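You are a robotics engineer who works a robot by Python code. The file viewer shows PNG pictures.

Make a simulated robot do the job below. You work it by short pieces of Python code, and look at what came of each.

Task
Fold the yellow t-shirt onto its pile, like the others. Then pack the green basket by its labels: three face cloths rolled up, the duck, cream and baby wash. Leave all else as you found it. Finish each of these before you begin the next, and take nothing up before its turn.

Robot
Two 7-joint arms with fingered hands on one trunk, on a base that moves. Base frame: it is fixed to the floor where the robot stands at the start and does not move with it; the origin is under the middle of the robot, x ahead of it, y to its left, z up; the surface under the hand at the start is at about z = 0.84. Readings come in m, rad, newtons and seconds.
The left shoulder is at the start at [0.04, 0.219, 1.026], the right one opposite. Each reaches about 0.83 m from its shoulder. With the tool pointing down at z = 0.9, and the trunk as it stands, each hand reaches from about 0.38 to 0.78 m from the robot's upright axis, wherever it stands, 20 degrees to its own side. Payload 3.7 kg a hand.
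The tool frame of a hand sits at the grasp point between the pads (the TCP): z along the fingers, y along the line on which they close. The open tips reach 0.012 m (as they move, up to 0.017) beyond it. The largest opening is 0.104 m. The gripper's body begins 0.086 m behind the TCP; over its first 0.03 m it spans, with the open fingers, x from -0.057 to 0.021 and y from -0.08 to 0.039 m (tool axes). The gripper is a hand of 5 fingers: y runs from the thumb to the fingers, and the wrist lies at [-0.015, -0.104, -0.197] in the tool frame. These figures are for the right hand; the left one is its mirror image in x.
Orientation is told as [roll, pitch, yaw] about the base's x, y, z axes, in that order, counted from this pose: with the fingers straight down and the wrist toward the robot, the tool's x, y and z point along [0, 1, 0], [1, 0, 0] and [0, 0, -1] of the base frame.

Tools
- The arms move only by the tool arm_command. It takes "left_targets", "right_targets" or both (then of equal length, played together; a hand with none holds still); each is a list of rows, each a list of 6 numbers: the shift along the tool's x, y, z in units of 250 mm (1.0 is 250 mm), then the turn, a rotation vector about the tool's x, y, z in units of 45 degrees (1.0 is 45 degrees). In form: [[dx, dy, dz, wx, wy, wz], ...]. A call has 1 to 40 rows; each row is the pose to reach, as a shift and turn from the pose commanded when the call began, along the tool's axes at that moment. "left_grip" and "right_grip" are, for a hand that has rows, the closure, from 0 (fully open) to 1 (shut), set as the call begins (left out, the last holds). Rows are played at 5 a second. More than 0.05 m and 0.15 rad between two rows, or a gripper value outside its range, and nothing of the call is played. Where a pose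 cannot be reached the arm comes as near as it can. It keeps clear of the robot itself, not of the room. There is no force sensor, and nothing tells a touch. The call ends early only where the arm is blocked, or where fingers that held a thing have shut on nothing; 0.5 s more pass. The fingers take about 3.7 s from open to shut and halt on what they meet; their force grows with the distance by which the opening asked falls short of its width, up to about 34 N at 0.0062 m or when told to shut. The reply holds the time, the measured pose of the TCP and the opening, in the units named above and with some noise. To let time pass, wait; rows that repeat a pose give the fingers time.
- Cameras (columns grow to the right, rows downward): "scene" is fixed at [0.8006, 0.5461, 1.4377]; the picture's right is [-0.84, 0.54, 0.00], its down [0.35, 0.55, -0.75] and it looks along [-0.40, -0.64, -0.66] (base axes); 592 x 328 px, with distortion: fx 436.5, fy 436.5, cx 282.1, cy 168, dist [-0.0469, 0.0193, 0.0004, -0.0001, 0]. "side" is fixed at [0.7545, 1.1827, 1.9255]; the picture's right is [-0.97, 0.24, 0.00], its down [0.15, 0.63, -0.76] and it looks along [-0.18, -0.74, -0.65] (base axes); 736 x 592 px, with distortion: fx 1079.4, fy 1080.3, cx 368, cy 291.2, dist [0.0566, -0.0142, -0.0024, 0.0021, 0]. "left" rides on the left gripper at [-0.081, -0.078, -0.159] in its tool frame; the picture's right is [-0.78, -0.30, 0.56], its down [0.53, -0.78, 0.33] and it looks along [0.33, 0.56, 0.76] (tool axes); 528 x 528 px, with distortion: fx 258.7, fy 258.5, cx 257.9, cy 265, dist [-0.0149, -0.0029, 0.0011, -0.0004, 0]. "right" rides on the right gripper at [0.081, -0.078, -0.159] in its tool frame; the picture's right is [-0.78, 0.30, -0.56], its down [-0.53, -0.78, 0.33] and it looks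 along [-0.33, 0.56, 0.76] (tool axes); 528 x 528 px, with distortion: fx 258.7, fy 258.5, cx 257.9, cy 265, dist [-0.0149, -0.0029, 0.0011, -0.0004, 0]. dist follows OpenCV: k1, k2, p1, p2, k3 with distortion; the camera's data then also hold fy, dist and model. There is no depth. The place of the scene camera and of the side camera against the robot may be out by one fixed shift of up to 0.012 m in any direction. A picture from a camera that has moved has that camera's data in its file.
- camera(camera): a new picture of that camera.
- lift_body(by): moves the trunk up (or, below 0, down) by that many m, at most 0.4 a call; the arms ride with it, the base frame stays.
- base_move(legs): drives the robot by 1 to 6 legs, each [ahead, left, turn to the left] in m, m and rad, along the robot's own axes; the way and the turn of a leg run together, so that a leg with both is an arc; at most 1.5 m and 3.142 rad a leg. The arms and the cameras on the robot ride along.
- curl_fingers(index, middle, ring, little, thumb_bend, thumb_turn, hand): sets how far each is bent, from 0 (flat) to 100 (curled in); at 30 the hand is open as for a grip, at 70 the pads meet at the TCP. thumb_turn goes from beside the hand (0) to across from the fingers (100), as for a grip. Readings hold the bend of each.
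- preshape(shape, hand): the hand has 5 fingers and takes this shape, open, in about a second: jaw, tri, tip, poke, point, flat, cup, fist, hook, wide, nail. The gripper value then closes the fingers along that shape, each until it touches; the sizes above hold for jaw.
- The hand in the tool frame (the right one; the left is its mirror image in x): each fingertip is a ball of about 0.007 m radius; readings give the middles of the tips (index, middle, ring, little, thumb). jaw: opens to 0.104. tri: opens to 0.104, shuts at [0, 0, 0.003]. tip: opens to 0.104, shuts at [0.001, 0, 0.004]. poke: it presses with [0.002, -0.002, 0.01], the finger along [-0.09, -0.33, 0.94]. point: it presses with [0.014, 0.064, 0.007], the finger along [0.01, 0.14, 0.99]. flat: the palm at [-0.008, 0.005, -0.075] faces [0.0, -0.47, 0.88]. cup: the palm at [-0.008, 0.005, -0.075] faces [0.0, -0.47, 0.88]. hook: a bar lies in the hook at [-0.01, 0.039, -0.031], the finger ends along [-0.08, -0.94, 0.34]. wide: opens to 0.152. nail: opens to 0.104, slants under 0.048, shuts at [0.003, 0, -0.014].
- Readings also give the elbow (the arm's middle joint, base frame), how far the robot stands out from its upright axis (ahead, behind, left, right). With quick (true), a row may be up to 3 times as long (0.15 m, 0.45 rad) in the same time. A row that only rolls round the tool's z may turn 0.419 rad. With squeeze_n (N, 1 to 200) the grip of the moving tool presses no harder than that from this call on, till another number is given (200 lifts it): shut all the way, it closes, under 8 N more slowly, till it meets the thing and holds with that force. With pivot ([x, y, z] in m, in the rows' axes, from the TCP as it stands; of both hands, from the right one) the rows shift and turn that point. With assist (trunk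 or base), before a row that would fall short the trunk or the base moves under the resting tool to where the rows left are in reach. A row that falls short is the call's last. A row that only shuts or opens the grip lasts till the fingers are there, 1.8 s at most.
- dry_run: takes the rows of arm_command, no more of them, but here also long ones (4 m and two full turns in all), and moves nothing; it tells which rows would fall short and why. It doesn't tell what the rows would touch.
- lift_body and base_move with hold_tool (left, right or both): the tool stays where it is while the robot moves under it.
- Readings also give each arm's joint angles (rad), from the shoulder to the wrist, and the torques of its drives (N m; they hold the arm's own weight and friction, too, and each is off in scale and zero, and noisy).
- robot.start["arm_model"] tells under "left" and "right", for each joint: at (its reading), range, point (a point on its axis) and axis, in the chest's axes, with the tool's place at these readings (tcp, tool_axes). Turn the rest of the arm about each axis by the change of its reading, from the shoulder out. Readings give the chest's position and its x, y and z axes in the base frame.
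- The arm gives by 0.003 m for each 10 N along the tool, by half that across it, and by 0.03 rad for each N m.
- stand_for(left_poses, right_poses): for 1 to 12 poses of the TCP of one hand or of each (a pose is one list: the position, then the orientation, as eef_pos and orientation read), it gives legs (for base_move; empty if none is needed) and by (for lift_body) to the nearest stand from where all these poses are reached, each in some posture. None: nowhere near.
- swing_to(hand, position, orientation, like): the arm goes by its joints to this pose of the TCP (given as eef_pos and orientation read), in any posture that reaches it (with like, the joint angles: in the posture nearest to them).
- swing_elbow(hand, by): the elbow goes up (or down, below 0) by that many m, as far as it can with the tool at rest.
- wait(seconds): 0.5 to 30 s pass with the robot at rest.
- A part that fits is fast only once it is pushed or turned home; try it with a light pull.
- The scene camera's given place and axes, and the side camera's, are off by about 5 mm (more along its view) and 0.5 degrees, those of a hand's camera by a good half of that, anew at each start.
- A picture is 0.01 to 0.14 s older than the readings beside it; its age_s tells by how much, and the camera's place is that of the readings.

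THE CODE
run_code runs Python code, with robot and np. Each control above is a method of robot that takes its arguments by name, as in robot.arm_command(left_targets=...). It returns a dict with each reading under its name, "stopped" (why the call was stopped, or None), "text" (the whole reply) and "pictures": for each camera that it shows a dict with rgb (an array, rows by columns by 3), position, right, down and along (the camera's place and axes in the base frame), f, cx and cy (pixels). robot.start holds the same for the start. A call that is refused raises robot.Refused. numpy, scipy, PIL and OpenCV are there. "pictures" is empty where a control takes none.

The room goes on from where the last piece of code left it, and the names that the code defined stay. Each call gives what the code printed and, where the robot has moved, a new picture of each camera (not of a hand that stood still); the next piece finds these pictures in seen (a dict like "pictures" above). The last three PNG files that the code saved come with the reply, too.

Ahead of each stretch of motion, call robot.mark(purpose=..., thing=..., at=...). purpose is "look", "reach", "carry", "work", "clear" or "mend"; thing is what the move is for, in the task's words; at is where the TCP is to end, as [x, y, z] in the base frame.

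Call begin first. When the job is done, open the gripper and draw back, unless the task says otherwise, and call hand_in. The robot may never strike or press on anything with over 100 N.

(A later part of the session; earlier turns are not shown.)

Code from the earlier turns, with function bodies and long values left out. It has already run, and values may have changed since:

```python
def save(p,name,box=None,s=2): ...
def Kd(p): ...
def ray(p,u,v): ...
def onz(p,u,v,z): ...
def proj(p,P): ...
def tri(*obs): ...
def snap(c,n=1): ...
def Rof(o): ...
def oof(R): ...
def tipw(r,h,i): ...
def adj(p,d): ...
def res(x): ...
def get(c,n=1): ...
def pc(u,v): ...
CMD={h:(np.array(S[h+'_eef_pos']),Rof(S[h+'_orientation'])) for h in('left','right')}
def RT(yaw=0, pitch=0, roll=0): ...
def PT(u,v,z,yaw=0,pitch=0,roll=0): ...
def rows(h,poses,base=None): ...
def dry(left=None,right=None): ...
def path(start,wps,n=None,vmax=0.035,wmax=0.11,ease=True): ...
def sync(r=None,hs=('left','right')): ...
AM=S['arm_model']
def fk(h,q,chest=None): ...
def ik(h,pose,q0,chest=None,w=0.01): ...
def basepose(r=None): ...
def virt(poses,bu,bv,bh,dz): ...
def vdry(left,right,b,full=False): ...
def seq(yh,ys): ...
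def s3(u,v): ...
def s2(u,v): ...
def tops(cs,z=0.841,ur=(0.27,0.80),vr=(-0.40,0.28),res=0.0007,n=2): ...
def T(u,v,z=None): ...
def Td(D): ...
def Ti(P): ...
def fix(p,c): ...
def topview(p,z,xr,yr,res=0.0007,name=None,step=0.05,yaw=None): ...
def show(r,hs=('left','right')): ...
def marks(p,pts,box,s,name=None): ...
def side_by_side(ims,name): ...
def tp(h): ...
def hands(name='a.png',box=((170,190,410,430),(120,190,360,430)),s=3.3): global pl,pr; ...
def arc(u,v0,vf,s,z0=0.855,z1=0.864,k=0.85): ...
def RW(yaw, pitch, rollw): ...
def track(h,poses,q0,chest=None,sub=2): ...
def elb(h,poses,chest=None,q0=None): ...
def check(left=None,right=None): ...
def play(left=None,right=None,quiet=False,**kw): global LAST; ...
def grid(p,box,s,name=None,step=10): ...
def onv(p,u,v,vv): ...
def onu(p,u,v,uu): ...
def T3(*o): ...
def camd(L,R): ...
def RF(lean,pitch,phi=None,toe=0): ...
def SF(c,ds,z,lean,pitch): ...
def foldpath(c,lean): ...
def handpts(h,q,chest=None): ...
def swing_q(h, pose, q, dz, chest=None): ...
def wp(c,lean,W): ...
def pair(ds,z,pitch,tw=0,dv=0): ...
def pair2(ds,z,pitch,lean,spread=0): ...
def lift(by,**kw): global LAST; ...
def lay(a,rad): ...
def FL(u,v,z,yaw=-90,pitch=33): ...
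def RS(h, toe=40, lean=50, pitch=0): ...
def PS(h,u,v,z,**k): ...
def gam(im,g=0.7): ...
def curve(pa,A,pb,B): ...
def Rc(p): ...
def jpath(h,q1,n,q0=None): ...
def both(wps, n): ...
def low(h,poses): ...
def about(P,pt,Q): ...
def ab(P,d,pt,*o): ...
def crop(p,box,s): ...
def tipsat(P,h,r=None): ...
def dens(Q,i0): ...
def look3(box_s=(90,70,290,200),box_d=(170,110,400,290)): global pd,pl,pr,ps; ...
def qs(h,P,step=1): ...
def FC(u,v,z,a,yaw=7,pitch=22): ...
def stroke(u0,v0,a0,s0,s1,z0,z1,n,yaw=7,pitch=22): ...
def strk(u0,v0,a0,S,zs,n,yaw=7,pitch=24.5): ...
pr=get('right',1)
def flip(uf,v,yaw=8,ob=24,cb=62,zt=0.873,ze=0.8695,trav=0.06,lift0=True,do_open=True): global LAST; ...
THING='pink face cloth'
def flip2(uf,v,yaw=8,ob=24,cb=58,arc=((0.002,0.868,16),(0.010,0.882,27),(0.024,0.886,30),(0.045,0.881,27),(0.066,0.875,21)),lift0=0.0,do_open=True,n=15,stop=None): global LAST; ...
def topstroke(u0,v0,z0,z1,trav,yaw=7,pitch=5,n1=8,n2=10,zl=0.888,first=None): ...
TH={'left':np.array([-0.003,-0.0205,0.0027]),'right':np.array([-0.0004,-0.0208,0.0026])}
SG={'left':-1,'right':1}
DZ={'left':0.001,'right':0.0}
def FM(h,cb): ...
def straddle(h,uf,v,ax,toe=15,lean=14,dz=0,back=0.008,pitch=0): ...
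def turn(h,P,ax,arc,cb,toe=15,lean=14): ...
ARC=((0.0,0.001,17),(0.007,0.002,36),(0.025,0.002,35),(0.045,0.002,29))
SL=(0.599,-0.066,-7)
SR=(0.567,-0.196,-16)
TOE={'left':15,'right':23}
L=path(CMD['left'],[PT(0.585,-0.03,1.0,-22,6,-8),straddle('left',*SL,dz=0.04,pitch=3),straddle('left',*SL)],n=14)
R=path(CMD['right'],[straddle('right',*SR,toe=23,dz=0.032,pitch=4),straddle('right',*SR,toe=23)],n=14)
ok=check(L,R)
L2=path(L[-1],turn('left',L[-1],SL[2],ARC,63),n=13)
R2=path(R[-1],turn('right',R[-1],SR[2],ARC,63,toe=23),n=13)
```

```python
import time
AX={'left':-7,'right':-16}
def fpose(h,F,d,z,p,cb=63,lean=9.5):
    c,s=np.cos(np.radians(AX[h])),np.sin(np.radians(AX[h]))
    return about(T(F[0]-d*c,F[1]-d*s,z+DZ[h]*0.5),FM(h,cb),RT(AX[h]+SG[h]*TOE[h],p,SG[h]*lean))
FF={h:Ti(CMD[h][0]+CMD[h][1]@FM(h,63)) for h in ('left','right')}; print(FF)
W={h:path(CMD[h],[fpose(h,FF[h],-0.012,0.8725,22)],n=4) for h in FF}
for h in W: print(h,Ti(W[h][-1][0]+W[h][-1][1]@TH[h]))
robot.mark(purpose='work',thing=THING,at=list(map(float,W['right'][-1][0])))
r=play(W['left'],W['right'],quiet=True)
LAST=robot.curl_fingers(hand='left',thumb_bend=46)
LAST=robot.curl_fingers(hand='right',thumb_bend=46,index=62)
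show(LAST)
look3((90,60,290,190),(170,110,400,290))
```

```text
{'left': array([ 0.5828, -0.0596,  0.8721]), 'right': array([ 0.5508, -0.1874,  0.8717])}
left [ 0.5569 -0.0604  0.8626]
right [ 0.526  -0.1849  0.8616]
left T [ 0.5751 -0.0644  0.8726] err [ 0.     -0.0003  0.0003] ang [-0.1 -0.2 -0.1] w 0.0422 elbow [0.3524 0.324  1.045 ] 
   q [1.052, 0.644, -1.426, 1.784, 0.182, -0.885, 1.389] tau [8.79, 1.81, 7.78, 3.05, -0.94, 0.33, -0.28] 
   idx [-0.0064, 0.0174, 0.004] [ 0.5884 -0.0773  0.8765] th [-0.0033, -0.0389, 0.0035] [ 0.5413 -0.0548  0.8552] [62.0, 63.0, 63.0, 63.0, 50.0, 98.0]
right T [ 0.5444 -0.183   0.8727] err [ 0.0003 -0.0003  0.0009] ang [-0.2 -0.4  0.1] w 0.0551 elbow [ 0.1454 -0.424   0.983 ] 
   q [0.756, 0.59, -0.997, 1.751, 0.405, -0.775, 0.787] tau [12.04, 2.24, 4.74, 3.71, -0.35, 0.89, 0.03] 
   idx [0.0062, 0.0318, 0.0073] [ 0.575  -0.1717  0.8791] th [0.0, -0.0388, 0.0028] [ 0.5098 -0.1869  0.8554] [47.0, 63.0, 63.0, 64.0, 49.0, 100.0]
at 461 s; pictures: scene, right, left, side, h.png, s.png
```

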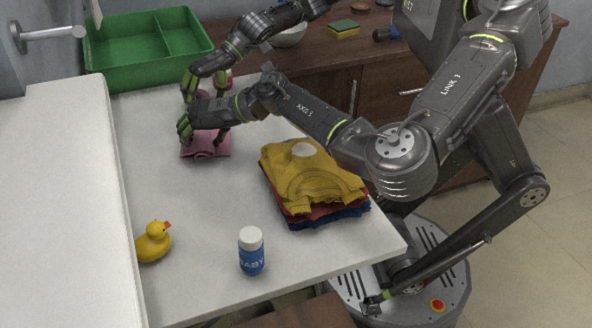

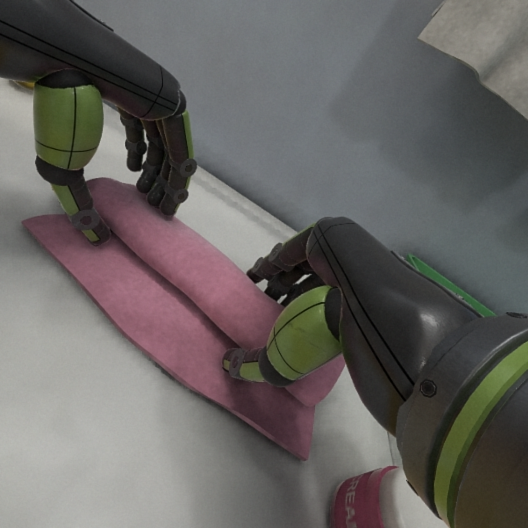

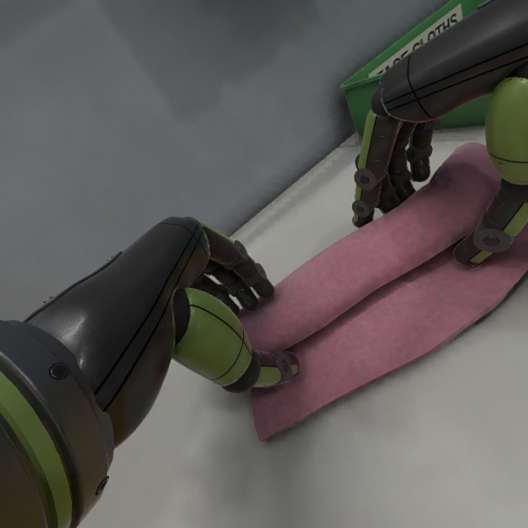

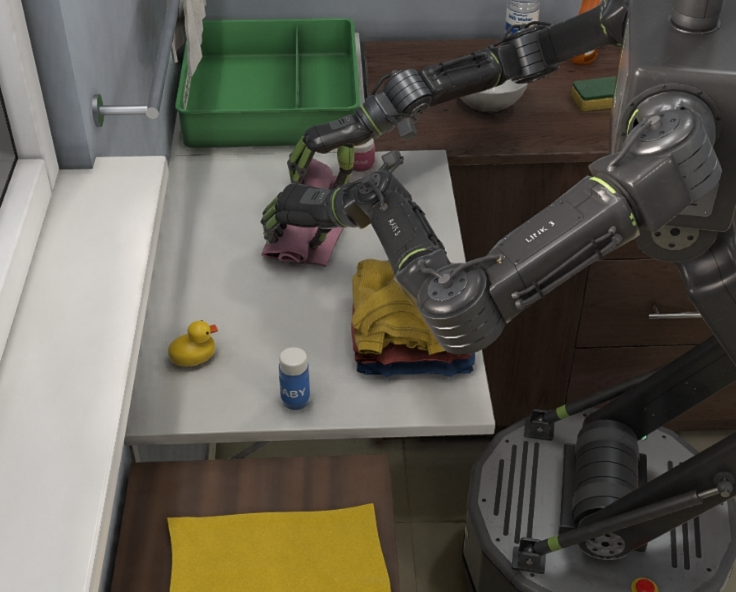

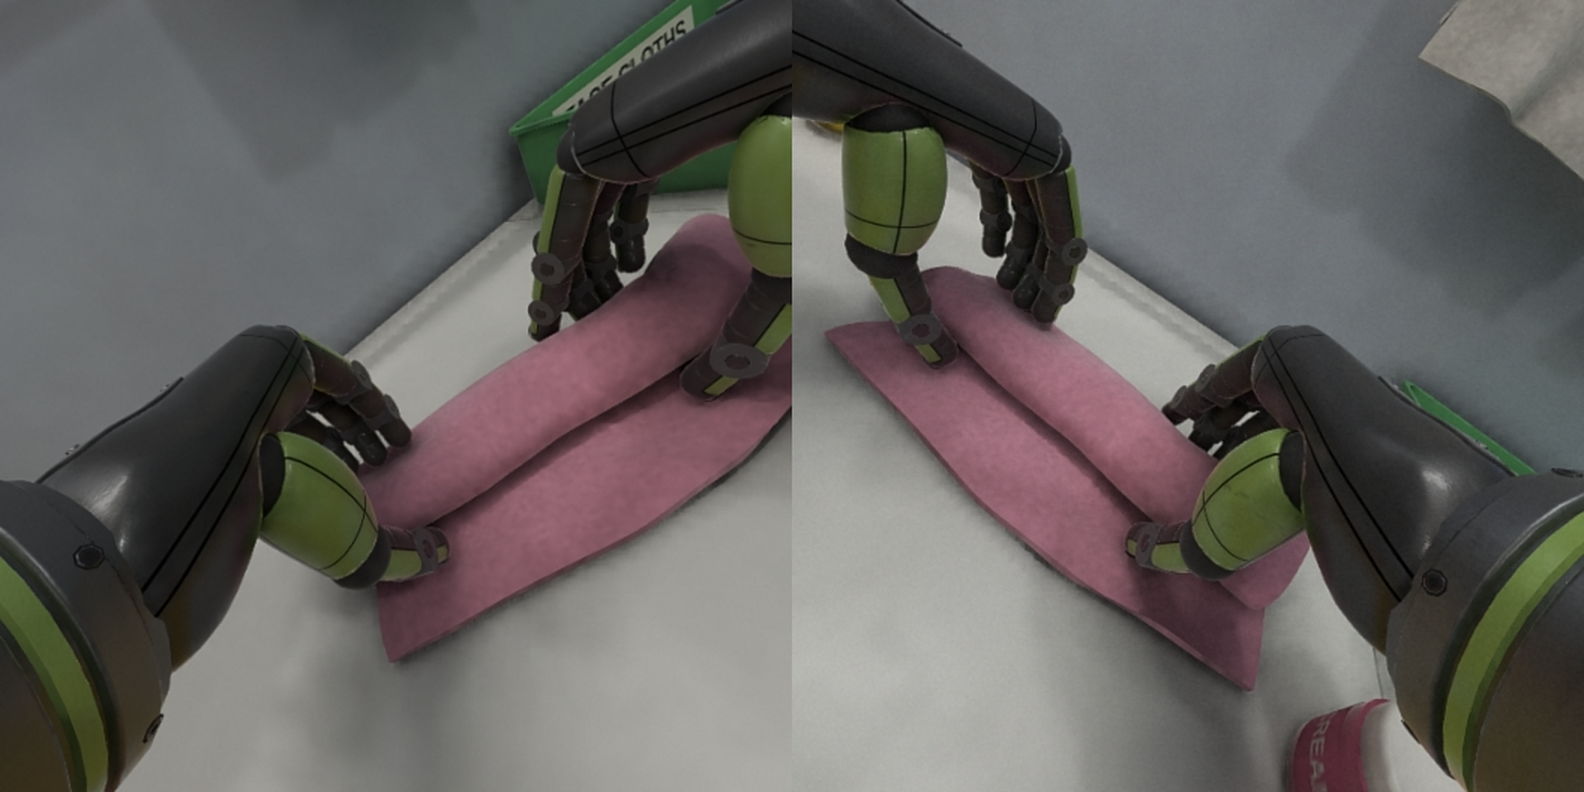

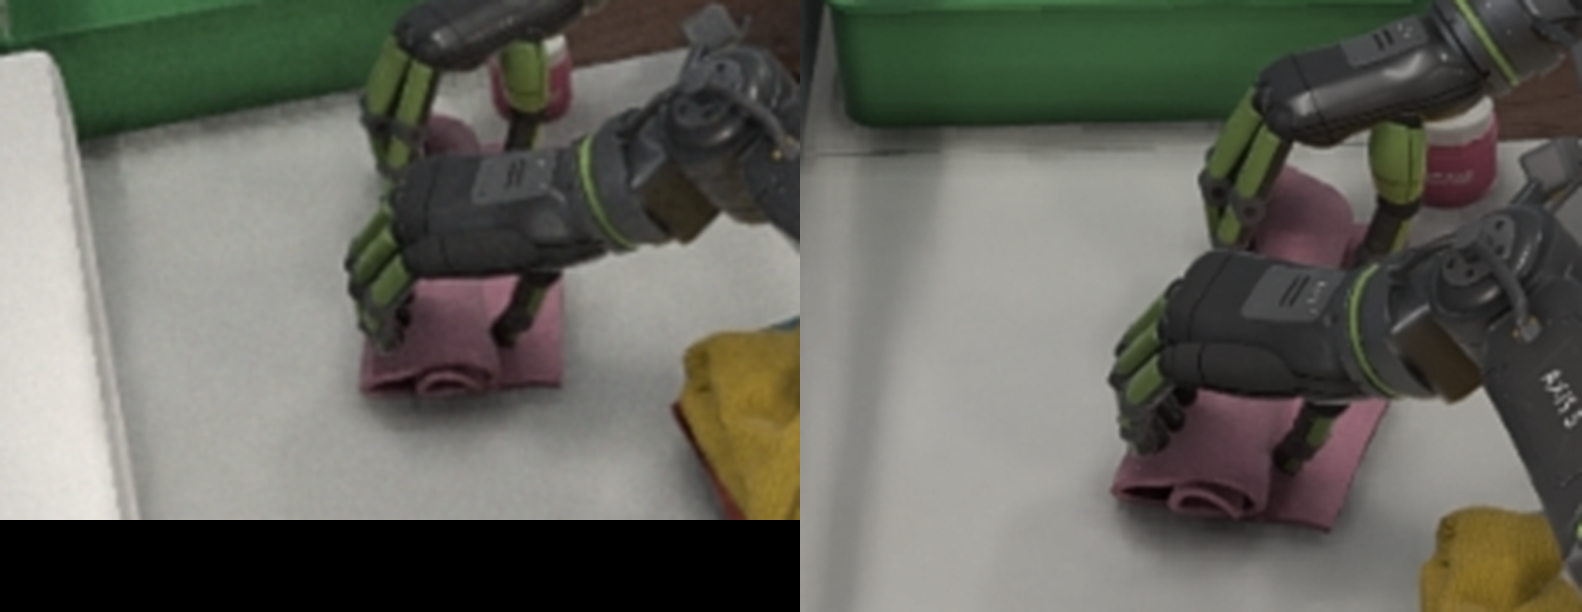

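```python
FF={h:Ti(CMD[h][0]+CMD[h][1]@FM(h,63)) for h in ('left','right')}
W={h:path(CMD[h],[fpose(h,FF[h],0.004,0.8695,14),fpose(h,FF[h],0.03,0.8705,14),fpose(h,FF[h],0.062,0.8705,14)],n=10) for h in FF}
for h in W: print(h,tipsat(W[h][-1],h).round(3).tolist())
print(camd(W['left'],W['right']))
if check(W['left'],W['right']):
    robot.mark(purpose='work',thing=THING,at=list(map(float,W['right'][-1][0])))
    r=play(W['left'],W['right'])
    look3((110,60,310,190),(190,110,420,290))
```

```text
left [[0.527, -0.07, 0.874], [0.534, -0.054, 0.871], [0.539, -0.038, 0.871], [0.546, -0.022, 0.882], [0.478, -0.046, 0.86]]
right [[0.516, -0.154, 0.874], [0.502, -0.174, 0.871], [0.504, -0.191, 0.87], [0.505, -0.207, 0.88], [0.448, -0.17, 0.86]]
[0.09 0.08 0.08 0.08 0.08 0.07 0.07 0.07 0.07 0.07]
left elbow lowest [0.3556 0.3208 1.0489] last [0.3529 0.3325 1.0549] v range 0.3151 0.3325 wrist last [0.3943 0.0426 1.0337] maxerr 0.0000 q [ 1.08  0.68 -1.46  1.96  0.33 -1.06  1.39]
right elbow lowest [ 0.1516 -0.424   0.9853] last [ 0.1384 -0.4351  0.9867] v range -0.4351 -0.423 wrist last [ 0.3436 -0.2305  1.0332] maxerr 0.0000 q [ 0.76  0.63 -1.03  1.94  0.46 -1.01  0.86]
every row is in reach
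left T [ 0.5129 -0.0561  0.8734] err [-0.0007  0.0005  0.0007] ang [-0.1  0.1  0.1] w 0.0422 elbow [0.3525 0.3343 1.0549] 
   q [1.082, 0.681, -1.459, 1.969, 0.328, -1.065, 1.391] tau [8.05, 0.91, 7.48, 2.73, -0.8, 0.42, -0.31] 
   idx [-0.0064, 0.0174, 0.004] [ 0.5266 -0.0692  0.8748] th [-0.0033, -0.0389, 0.0035] [ 0.4771 -0.0459  0.8612] [62.0, 63.0, 63.0, 63.0, 50.0, 98.0]
right T [ 0.4845 -0.1662  0.8729] err [-0.0001 -0.0007  0.0007] ang [-0.1 -0.3  0.1] w 0.0536 elbow [ 0.1365 -0.436   0.99  ] 
   q [0.757, 0.641, -1.035, 1.943, 0.459, -0.998, 0.862] tau [11.41, 2.47, 4.6, 3.62, -0.3, 0.77, 0.04] 
   idx [0.0061, 0.029, 0.0082] [ 0.5132 -0.1552  0.8732] th [-0.0002, -0.0394, 0.003] [ 0.4473 -0.1706  0.8603] [49.0, 63.0, 63.0, 64.0, 49.0, 100.0]
at 464 s; pictures: scene, right, left, side, h.png, s.png
```

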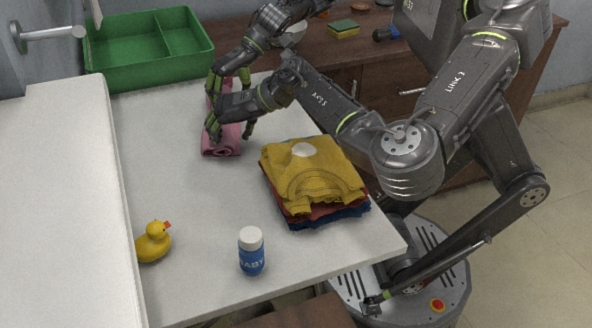

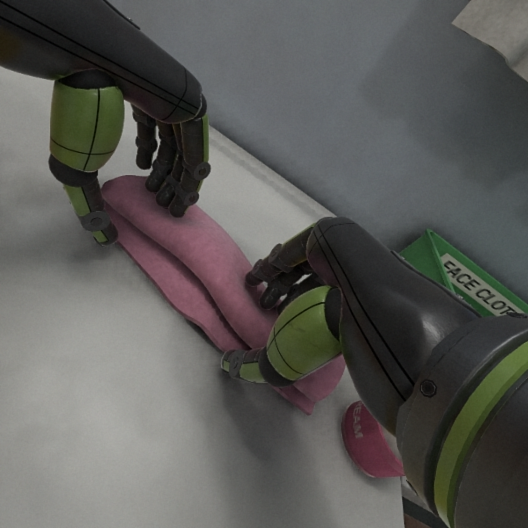

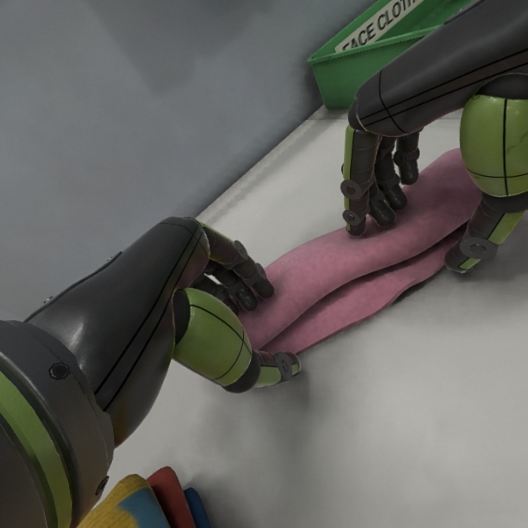

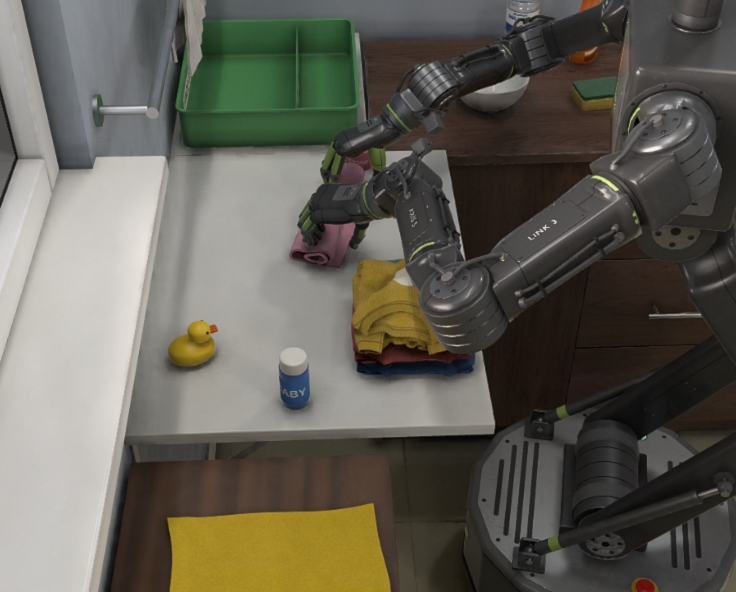

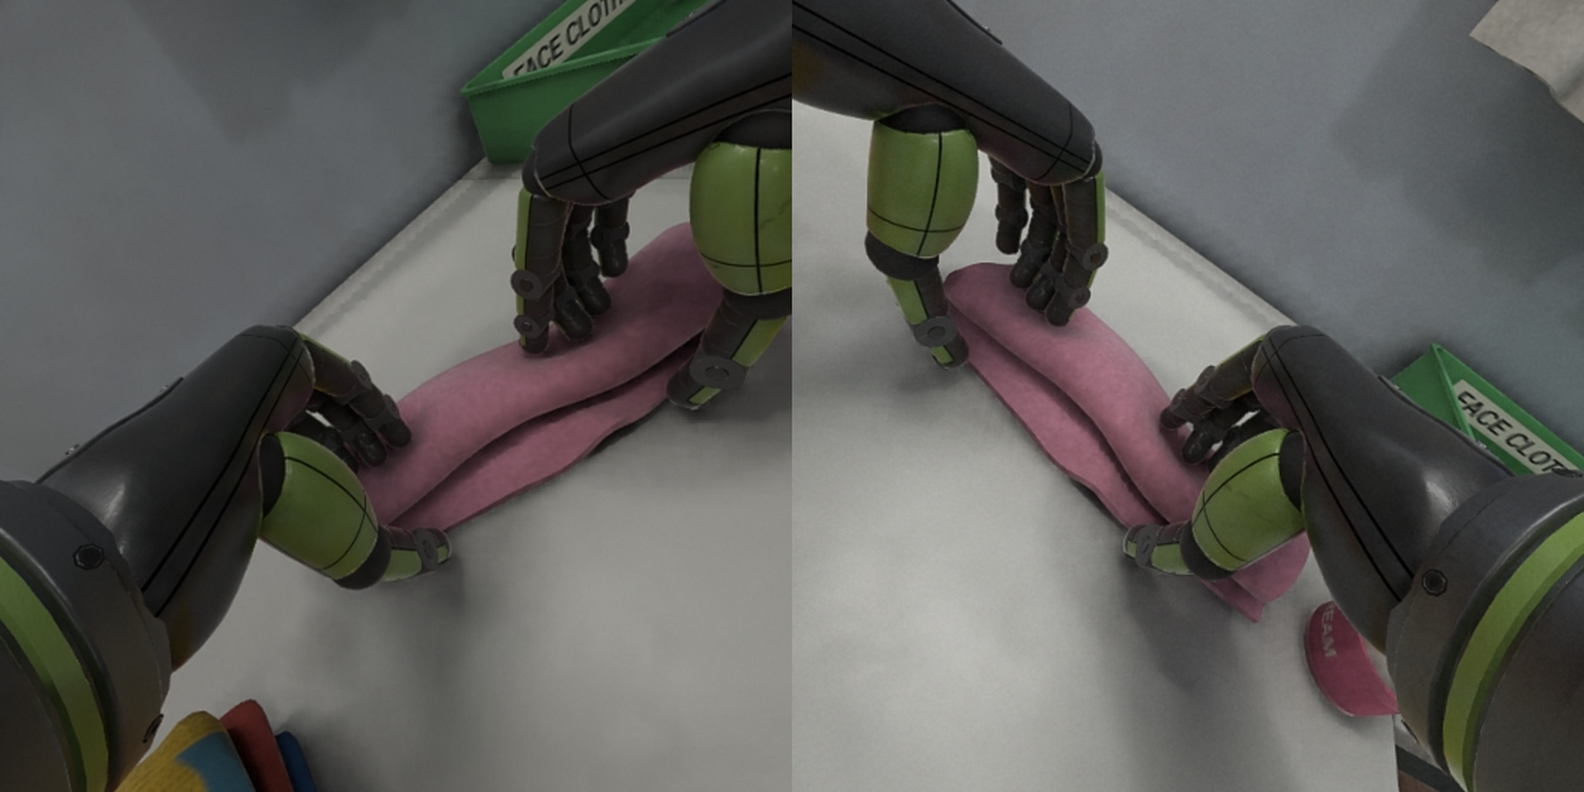

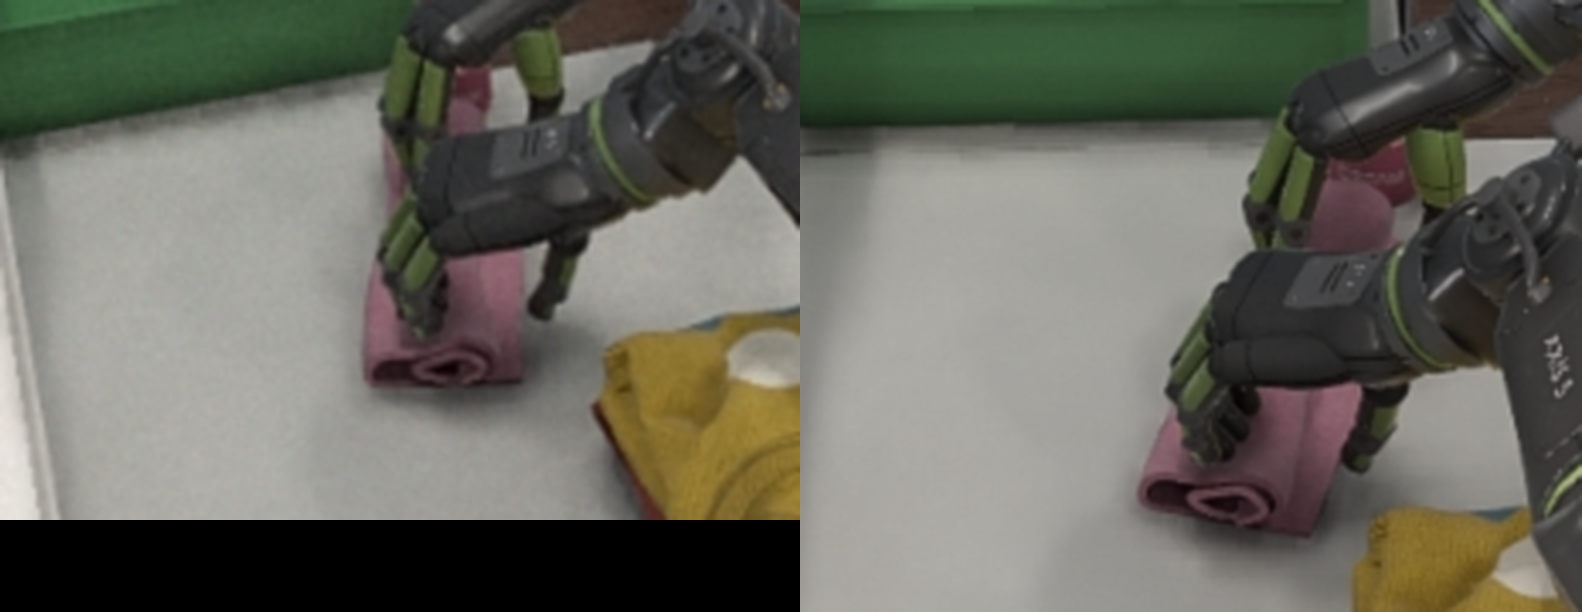

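```python
PL,QL=CMD['left']; PR,QR=CMD['right']
L=path(CMD['left'],[(PL+[0,0,0.035],QL),PT(0.535,-0.02,1.0,-22,10,-5),PT(0.55,0.01,1.09,-22,8,0)],n=10)
R=path(CMD['right'],[(PR+[0,0,0.025],QR),PT(0.51,-0.15,0.93,-2,6,6)],n=10)
print(camd(L,R))
if check(L,R):
    robot.mark(purpose='clear',thing=THING,at=list(map(float,R[-1][0])))
    r=play(L,R)
    look3((110,60,310,190),(190,110,420,290))
    o=tops(['side'],z=0.854,ur=(0.40,0.70),vr=(-0.32,0.06),res=0.0005)
```

```text
[0.07 0.07 0.08 0.09 0.1  0.11 0.12 0.13 0.15 0.16]
left elbow lowest [0.356  0.3334 1.0647] last [0.3711 0.347  1.1869] v range 0.3334 0.3488 wrist last [0.4343 0.073  1.2707] maxerr 0.0000 q [ 1.59  0.75 -1.28  1.92  1.04 -1.42  0.99]
right elbow lowest [ 0.1408 -0.4366  0.992 ] last [ 0.208  -0.3957  1.0184] v range -0.4382 -0.3957 wrist last [ 0.3846 -0.1811  1.1126] maxerr 0.0000 q [ 0.98  0.44 -1.03  1.84  0.54 -1.41  0.95]
every row is in reach
left T [0.5496 0.0104 1.0907] err [-0.0004  0.0004  0.0007] ang [-0.  -0.1 -0.2] w 0.0422 elbow [0.3712 0.348  1.186 ] 
   q [1.592, 0.749, -1.264, 1.934, 1.035, -1.433, 0.986] tau [8.83, -0.14, 7.58, -0.41, -1.02, 0.44, -0.29] 
   idx [-0.0064, 0.0174, 0.004] [ 0.5636 -0.0023  1.0892] th [-0.0033, -0.0389, 0.0035] [0.5131 0.0216 1.0818] [62.0, 63.0, 63.0, 63.0, 50.0, 98.0]
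right T [ 0.5098 -0.1502  0.9306] err [-0.0002 -0.0002  0.0006] ang [-0.2  0.   0. ] w 0.0533 elbow [ 0.2062 -0.3954  1.0181] 
   q [0.972, 0.445, -1.021, 1.859, 0.541, -1.417, 0.951] tau [13.78, 0.13, 5.11, 2.63, -0.62, 0.71, 0.03] 
   idx [0.0061, 0.029, 0.0082] [ 0.5396 -0.1443  0.9261] th [-0.0002, -0.0394, 0.003] [ 0.4709 -0.1488  0.9235] [49.0, 63.0, 64.0, 64.0, 49.0, 100.0]
at 466 s; pictures: scene, right, left, side, h.png, s.png, top_side.png
```

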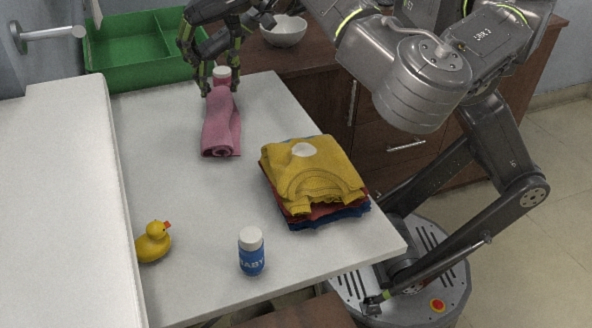

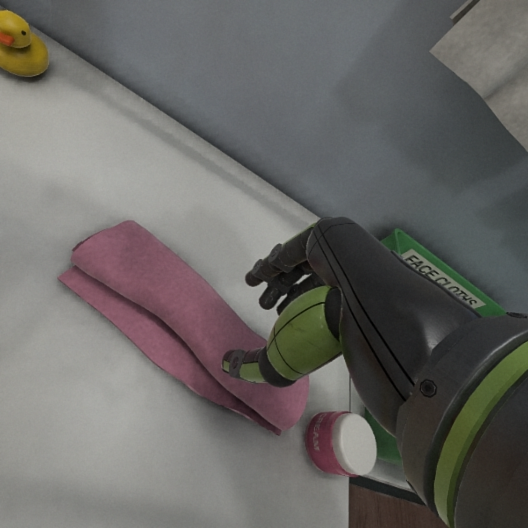

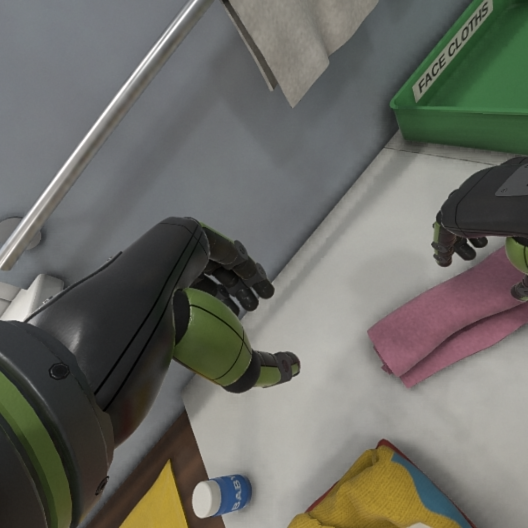

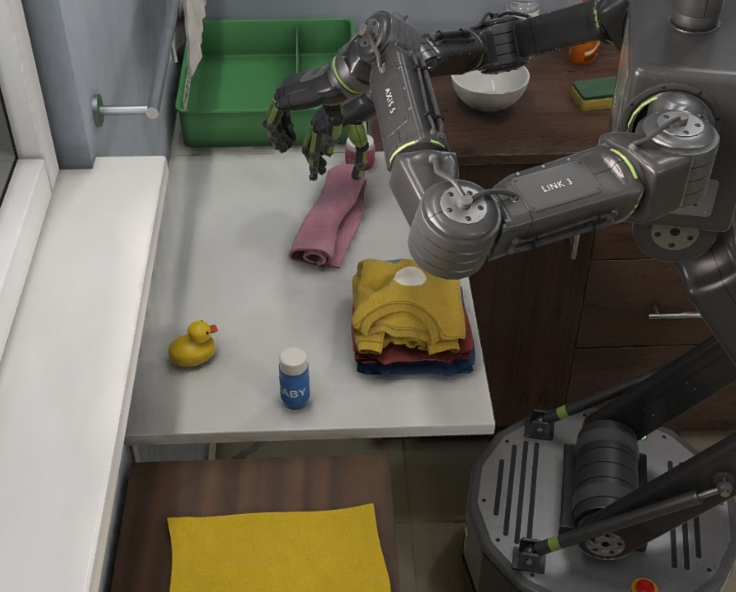

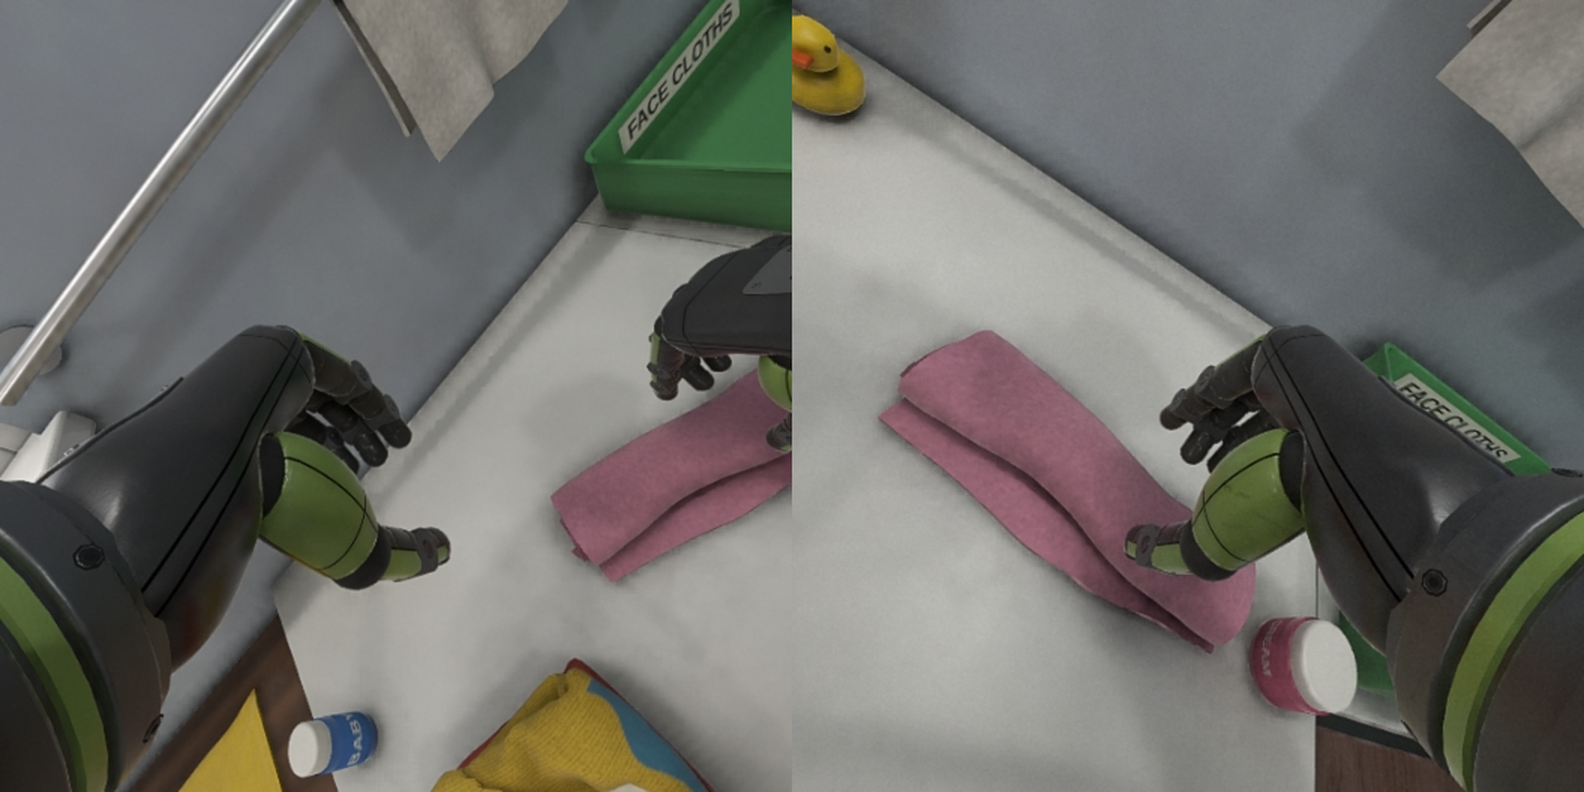

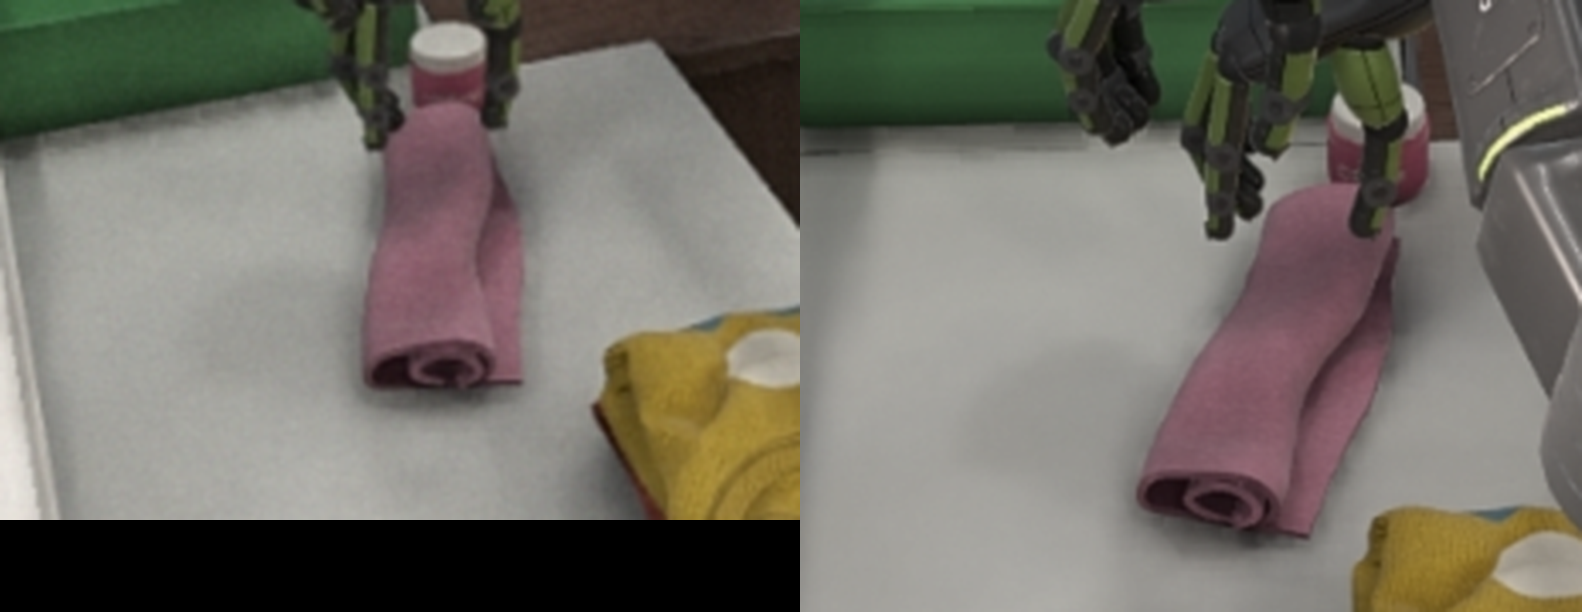

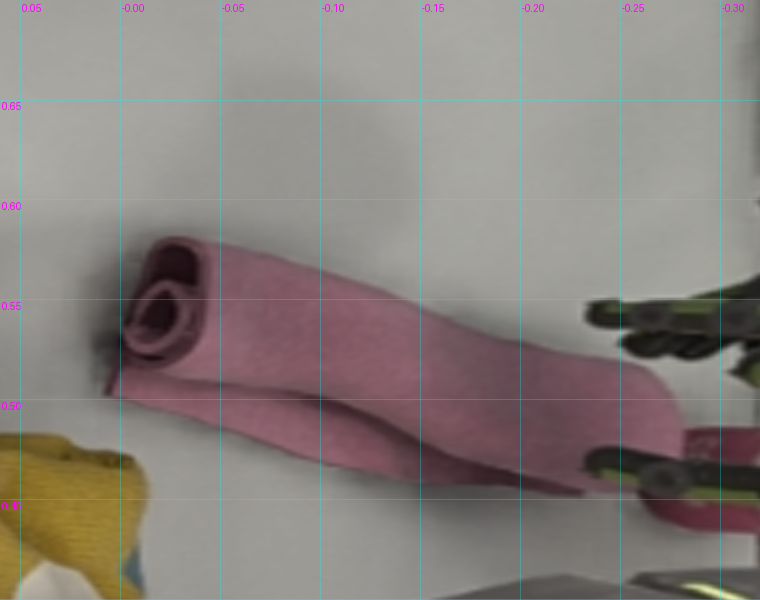

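```python
print(np.round(AM['right']['range'],2).tolist())
for px in [(160,310),(175,325),(190,345)]: print('front',Ti(onz(pr,*px,0.856)))
for px in [(185,268),(205,287),(225,310)]: print('back',Ti(onz(pr,*px,0.862)))
ax=-17; c,s=np.cos(np.radians(ax)),np.sin(np.radians(ax)); U0,V0=0.532,-0.118
def OV(d,z,p,roll=5): return PT(U0-d*c,V0-d*s,z,ax+4,p,roll)
R=path(CMD['right'],[OV(0.002,0.895,-15),OV(0,0.8675,-18)],n=8)
R2=path(R[-1],[OV(0.016,0.884,-2),OV(0.042,0.887,18),OV(0.066,0.873,37)],n=13)
qs('right',R+R2,2); check(None,R+R2); print(camd([CMD['left']]*len(R+R2),R+R2))
```

```text
[[-1.15, 2.97], [-0.4, 2.57], [-2.57, 2.57], [0.03, 2.51], [-2.86, 2.86], [-2.01, 2.01], [-3.0, 3.0]]
front [ 0.5099 -0.0932  0.856 ]
front [ 0.503 -0.111  0.856]
front [ 0.4918 -0.1306  0.856 ]
back [ 0.5577 -0.0954  0.862 ]
back [ 0.5486 -0.1214  0.862 ]
back [ 0.5353 -0.149   0.862 ]
[ 0.99  0.4  -1.02  1.8   0.56 -1.45  0.96] [ 0.22 -0.38  1.02] 0.0
[ 1.03  0.3  -1.03  1.67  0.61 -1.53  0.98] [ 0.24 -0.36  1.03] 0.0
[ 1.06  0.21 -1.02  1.5   0.67 -1.58  0.99] [ 0.25 -0.33  1.03] 0.0
[ 1.07  0.16 -1.02  1.36  0.7  -1.59  0.97] [ 0.26 -0.32  1.03] 0.0
[ 1.04  0.18 -1.04  1.39  0.67 -1.55  0.99] [ 0.25 -0.32  1.02] 0.0
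[ 1.    0.23 -1.07  1.55  0.56 -1.54  1.08] [ 0.24 -0.34  1.01] 0.0
[ 0.96  0.28 -1.13  1.72  0.39 -1.53  1.18] [ 0.23 -0.35  1.  ] 0.0
[ 0.91  0.32 -1.21  1.86  0.18 -1.51  1.28] [ 0.21 -0.36  0.99] 0.0
[ 0.85  0.35 -1.3   1.95 -0.06 -1.51  1.37] [ 0.2  -0.36  0.98] 0.0
[ 0.8   0.36 -1.39  1.98 -0.29 -1.49  1.45] [ 0.19 -0.36  0.96] 0.0
[ 0.75  0.37 -1.46  1.97 -0.5  -1.48  1.52] [ 0.17 -0.36  0.95] 0.0
right elbow lowest [ 0.1731 -0.3628  0.9537] last [ 0.1731 -0.3628  0.9537] v range -0.3839 -0.3143 wrist last [ 0.2659 -0.0848  0.9659] maxerr 0.0000 q [ 0.75  0.37 -1.46  1.97 -0.5  -1.48  1.52]
every row is in reach
[0.15 0.15 0.15 0.16 0.17 0.18 0.19 0.21 0.2  0.2  0.19 0.19 0.19 0.2
 0.21 0.22 0.23 0.25 0.27 0.28 0.3 ]
at 466 s; pictures: scene, side
```

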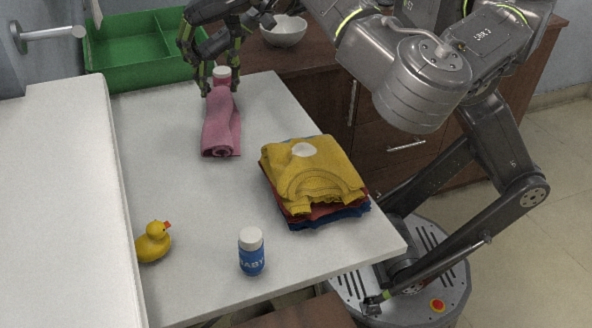

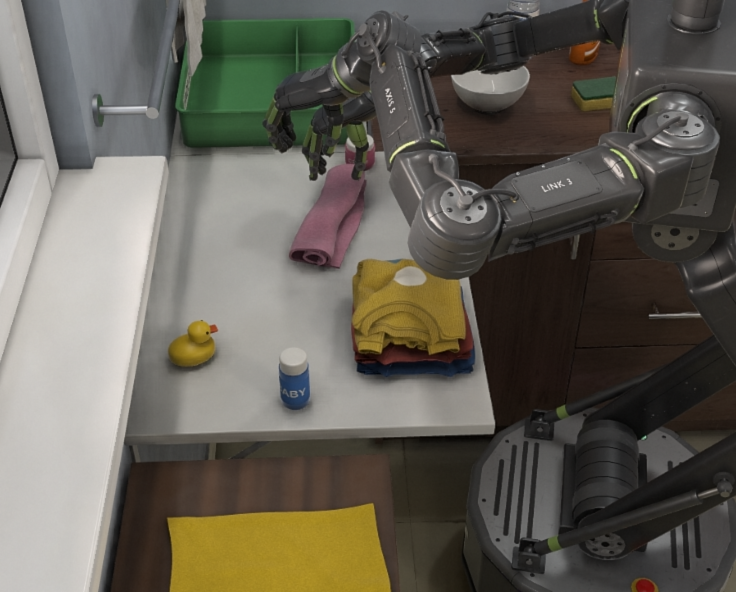

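```python
U0,V0=0.533,-0.118
R=path(CMD['right'],[OV(0.002,0.893,-15),OV(0,0.866,-18)],n=9)
robot.mark(purpose='reach',thing=THING,at=list(map(float,R[-1][0])))
LAST=robot.preshape(shape='jaw',hand='right')
r=play(None,R,right_grip=0.47)
print(tipsat((np.array(r['right_eef_pos']),Rof(r['right_orientation'])),'right').round(3))
r=play(None,[R[-1]]*9,right_grip=1.0,squeeze_n=10)
look3((110,60,310,190),(190,110,420,290))
```

```text
right T [ 0.533  -0.1176  0.8661] err [0.     0.0004 0.0001] ang [-0.2 -0.2 -0. ] w 0.0548 elbow [ 0.2559 -0.3155  1.027 ] 
   q [1.052, 0.155, -1.035, 1.314, 0.712, -1.553, 0.956] tau [15.66, -1.29, 4.0, 3.19, -0.4, 0.37, 0.09] 
   idx [0.0067, 0.0338, 0.0042] [ 0.5649 -0.1178  0.8524] th [-0.0006, -0.0357, 0.0023] [ 0.4991 -0.1102  0.8747] [49.0, 49.0, 49.0, 49.0, 49.0, 100.0]
[[ 0.565 -0.118  0.852]
 [ 0.561 -0.135  0.852]
 [ 0.56  -0.151  0.854]
 [ 0.561 -0.168  0.863]
 [ 0.499 -0.11   0.875]]
right T [ 0.5331 -0.1177  0.867 ] err [0.0001 0.0003 0.001 ] ang [-0.3 -0.2  0. ] w 0.0 elbow [ 0.2559 -0.3155  1.027 ] 
   q [1.054, 0.155, -1.035, 1.314, 0.712, -1.553, 0.955] tau [14.77, -0.79, 3.83, 3.11, -0.34, 0.38, 0.07] 
   idx [0.0059, 0.0063, 0.0052] [ 0.5389 -0.1126  0.8606] th [0.0001, -0.0177, 0.0049] [ 0.5153 -0.1131  0.8677] [68.0, 70.0, 71.0, 72.0, 67.0, 100.0]
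at 474 s; pictures: scene, right, side, h.png, s.png
```

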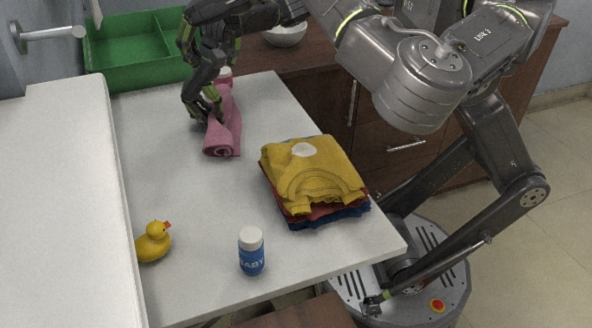

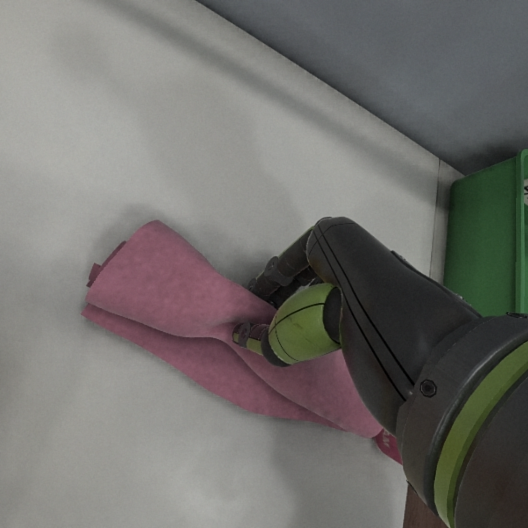

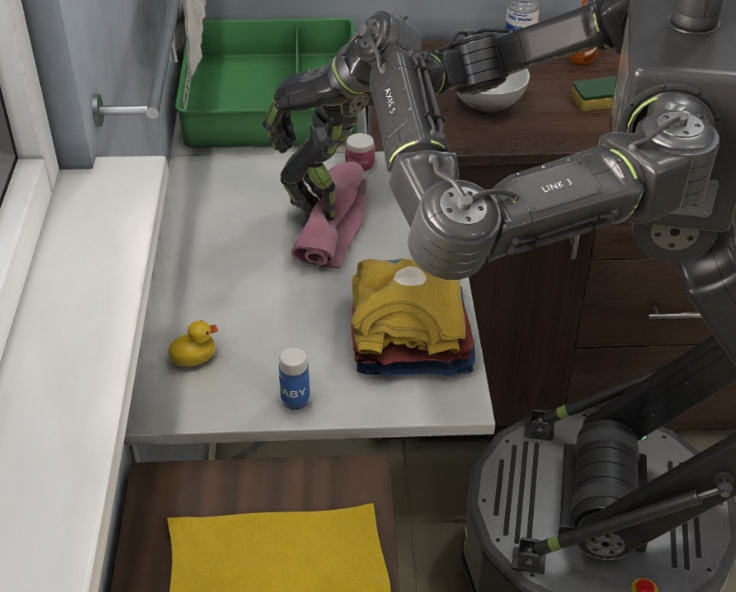

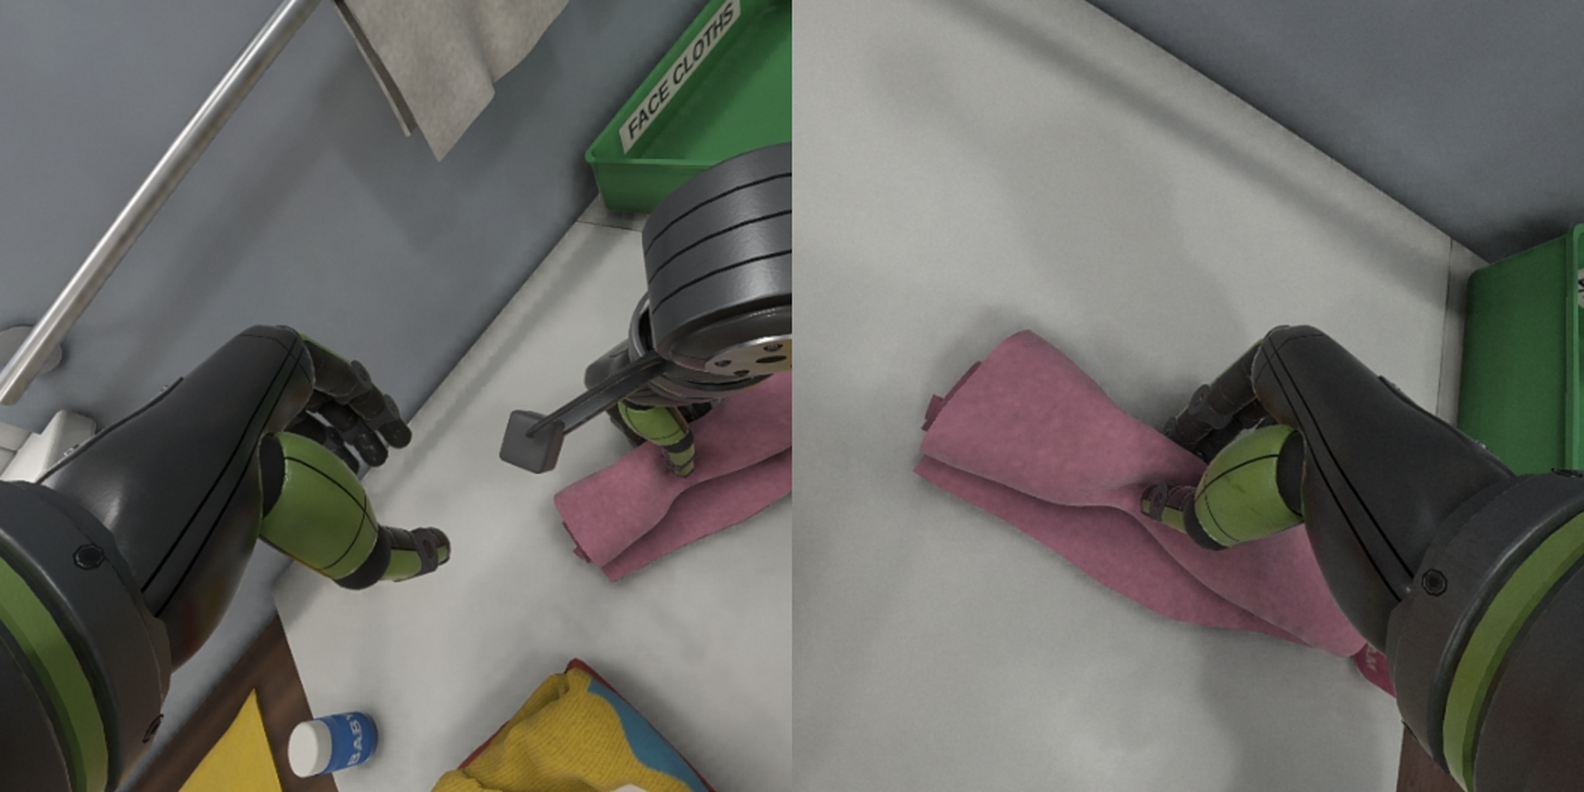

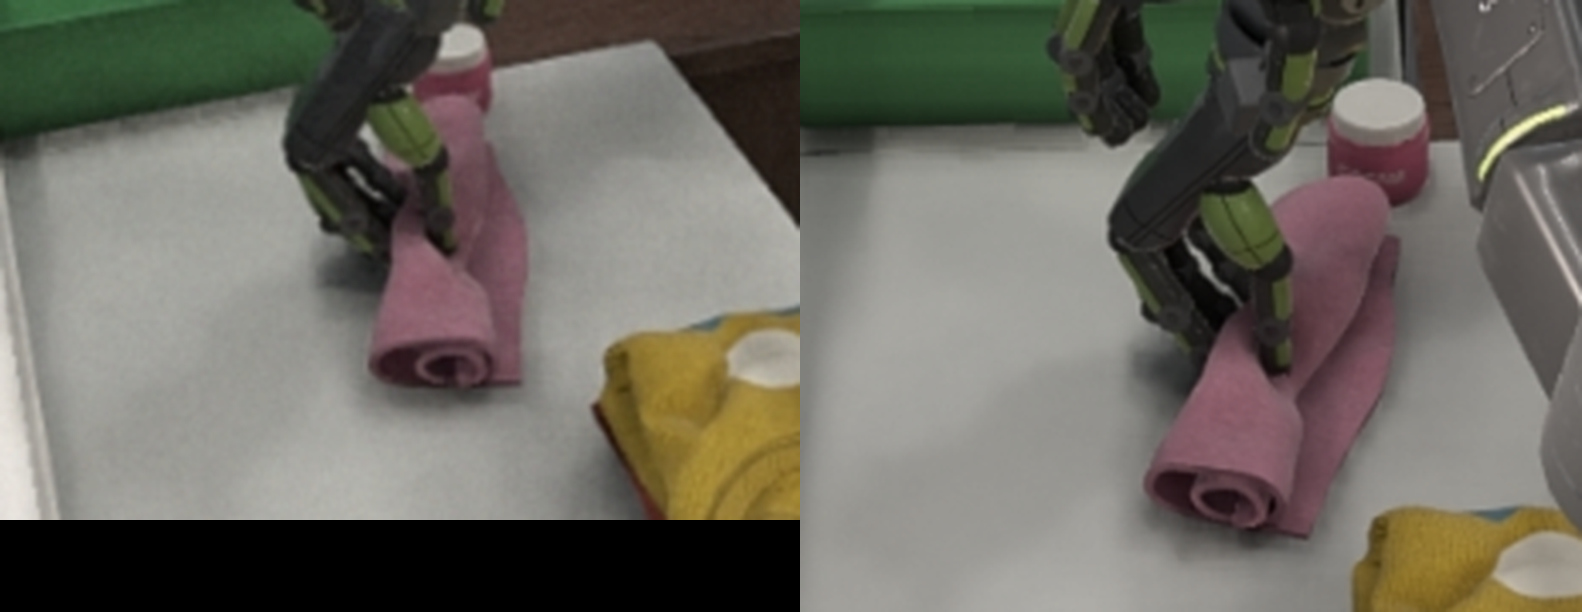

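```python
R2=path(CMD['right'],[OV(0.008,0.880,-2),OV(0.028,0.885,18),OV(0.050,0.875,38)],n=13)
robot.mark(purpose='work',thing=THING,at=list(map(float,R2[-1][0])))
elb('right',R2)
r=play(None,R2)
look3((110,60,310,190),(190,110,420,290))
```

```text
right elbow lowest [ 0.1752 -0.3628  0.9554] last [ 0.1752 -0.3628  0.9554] v range -0.3632 -0.3211 wrist last [ 0.2807 -0.0891  0.9644] maxerr 0.0000 q [ 0.76  0.37 -1.44  1.93 -0.5  -1.43  1.52]
right T [ 0.4853 -0.1028  0.8759] err [0.0001 0.0006 0.0009] ang [-0.1 -0.3  0.1] w 0.0 elbow [ 0.1723 -0.3621  0.9541] 
   q [0.747, 0.37, -1.429, 1.934, -0.51, -1.428, 1.515] tau [9.94, -0.27, 3.64, 3.6, -1.14, 0.34, 0.12] 
   idx [0.006, 0.0072, 0.0061] [ 0.4956 -0.0984  0.876 ] th [0.0012, -0.015, 0.004] [ 0.4765 -0.0992  0.8636] [65.0, 69.0, 71.0, 72.0, 66.0, 100.0]
at 477 s; pictures: scene, right, side, h.png, s.png
```

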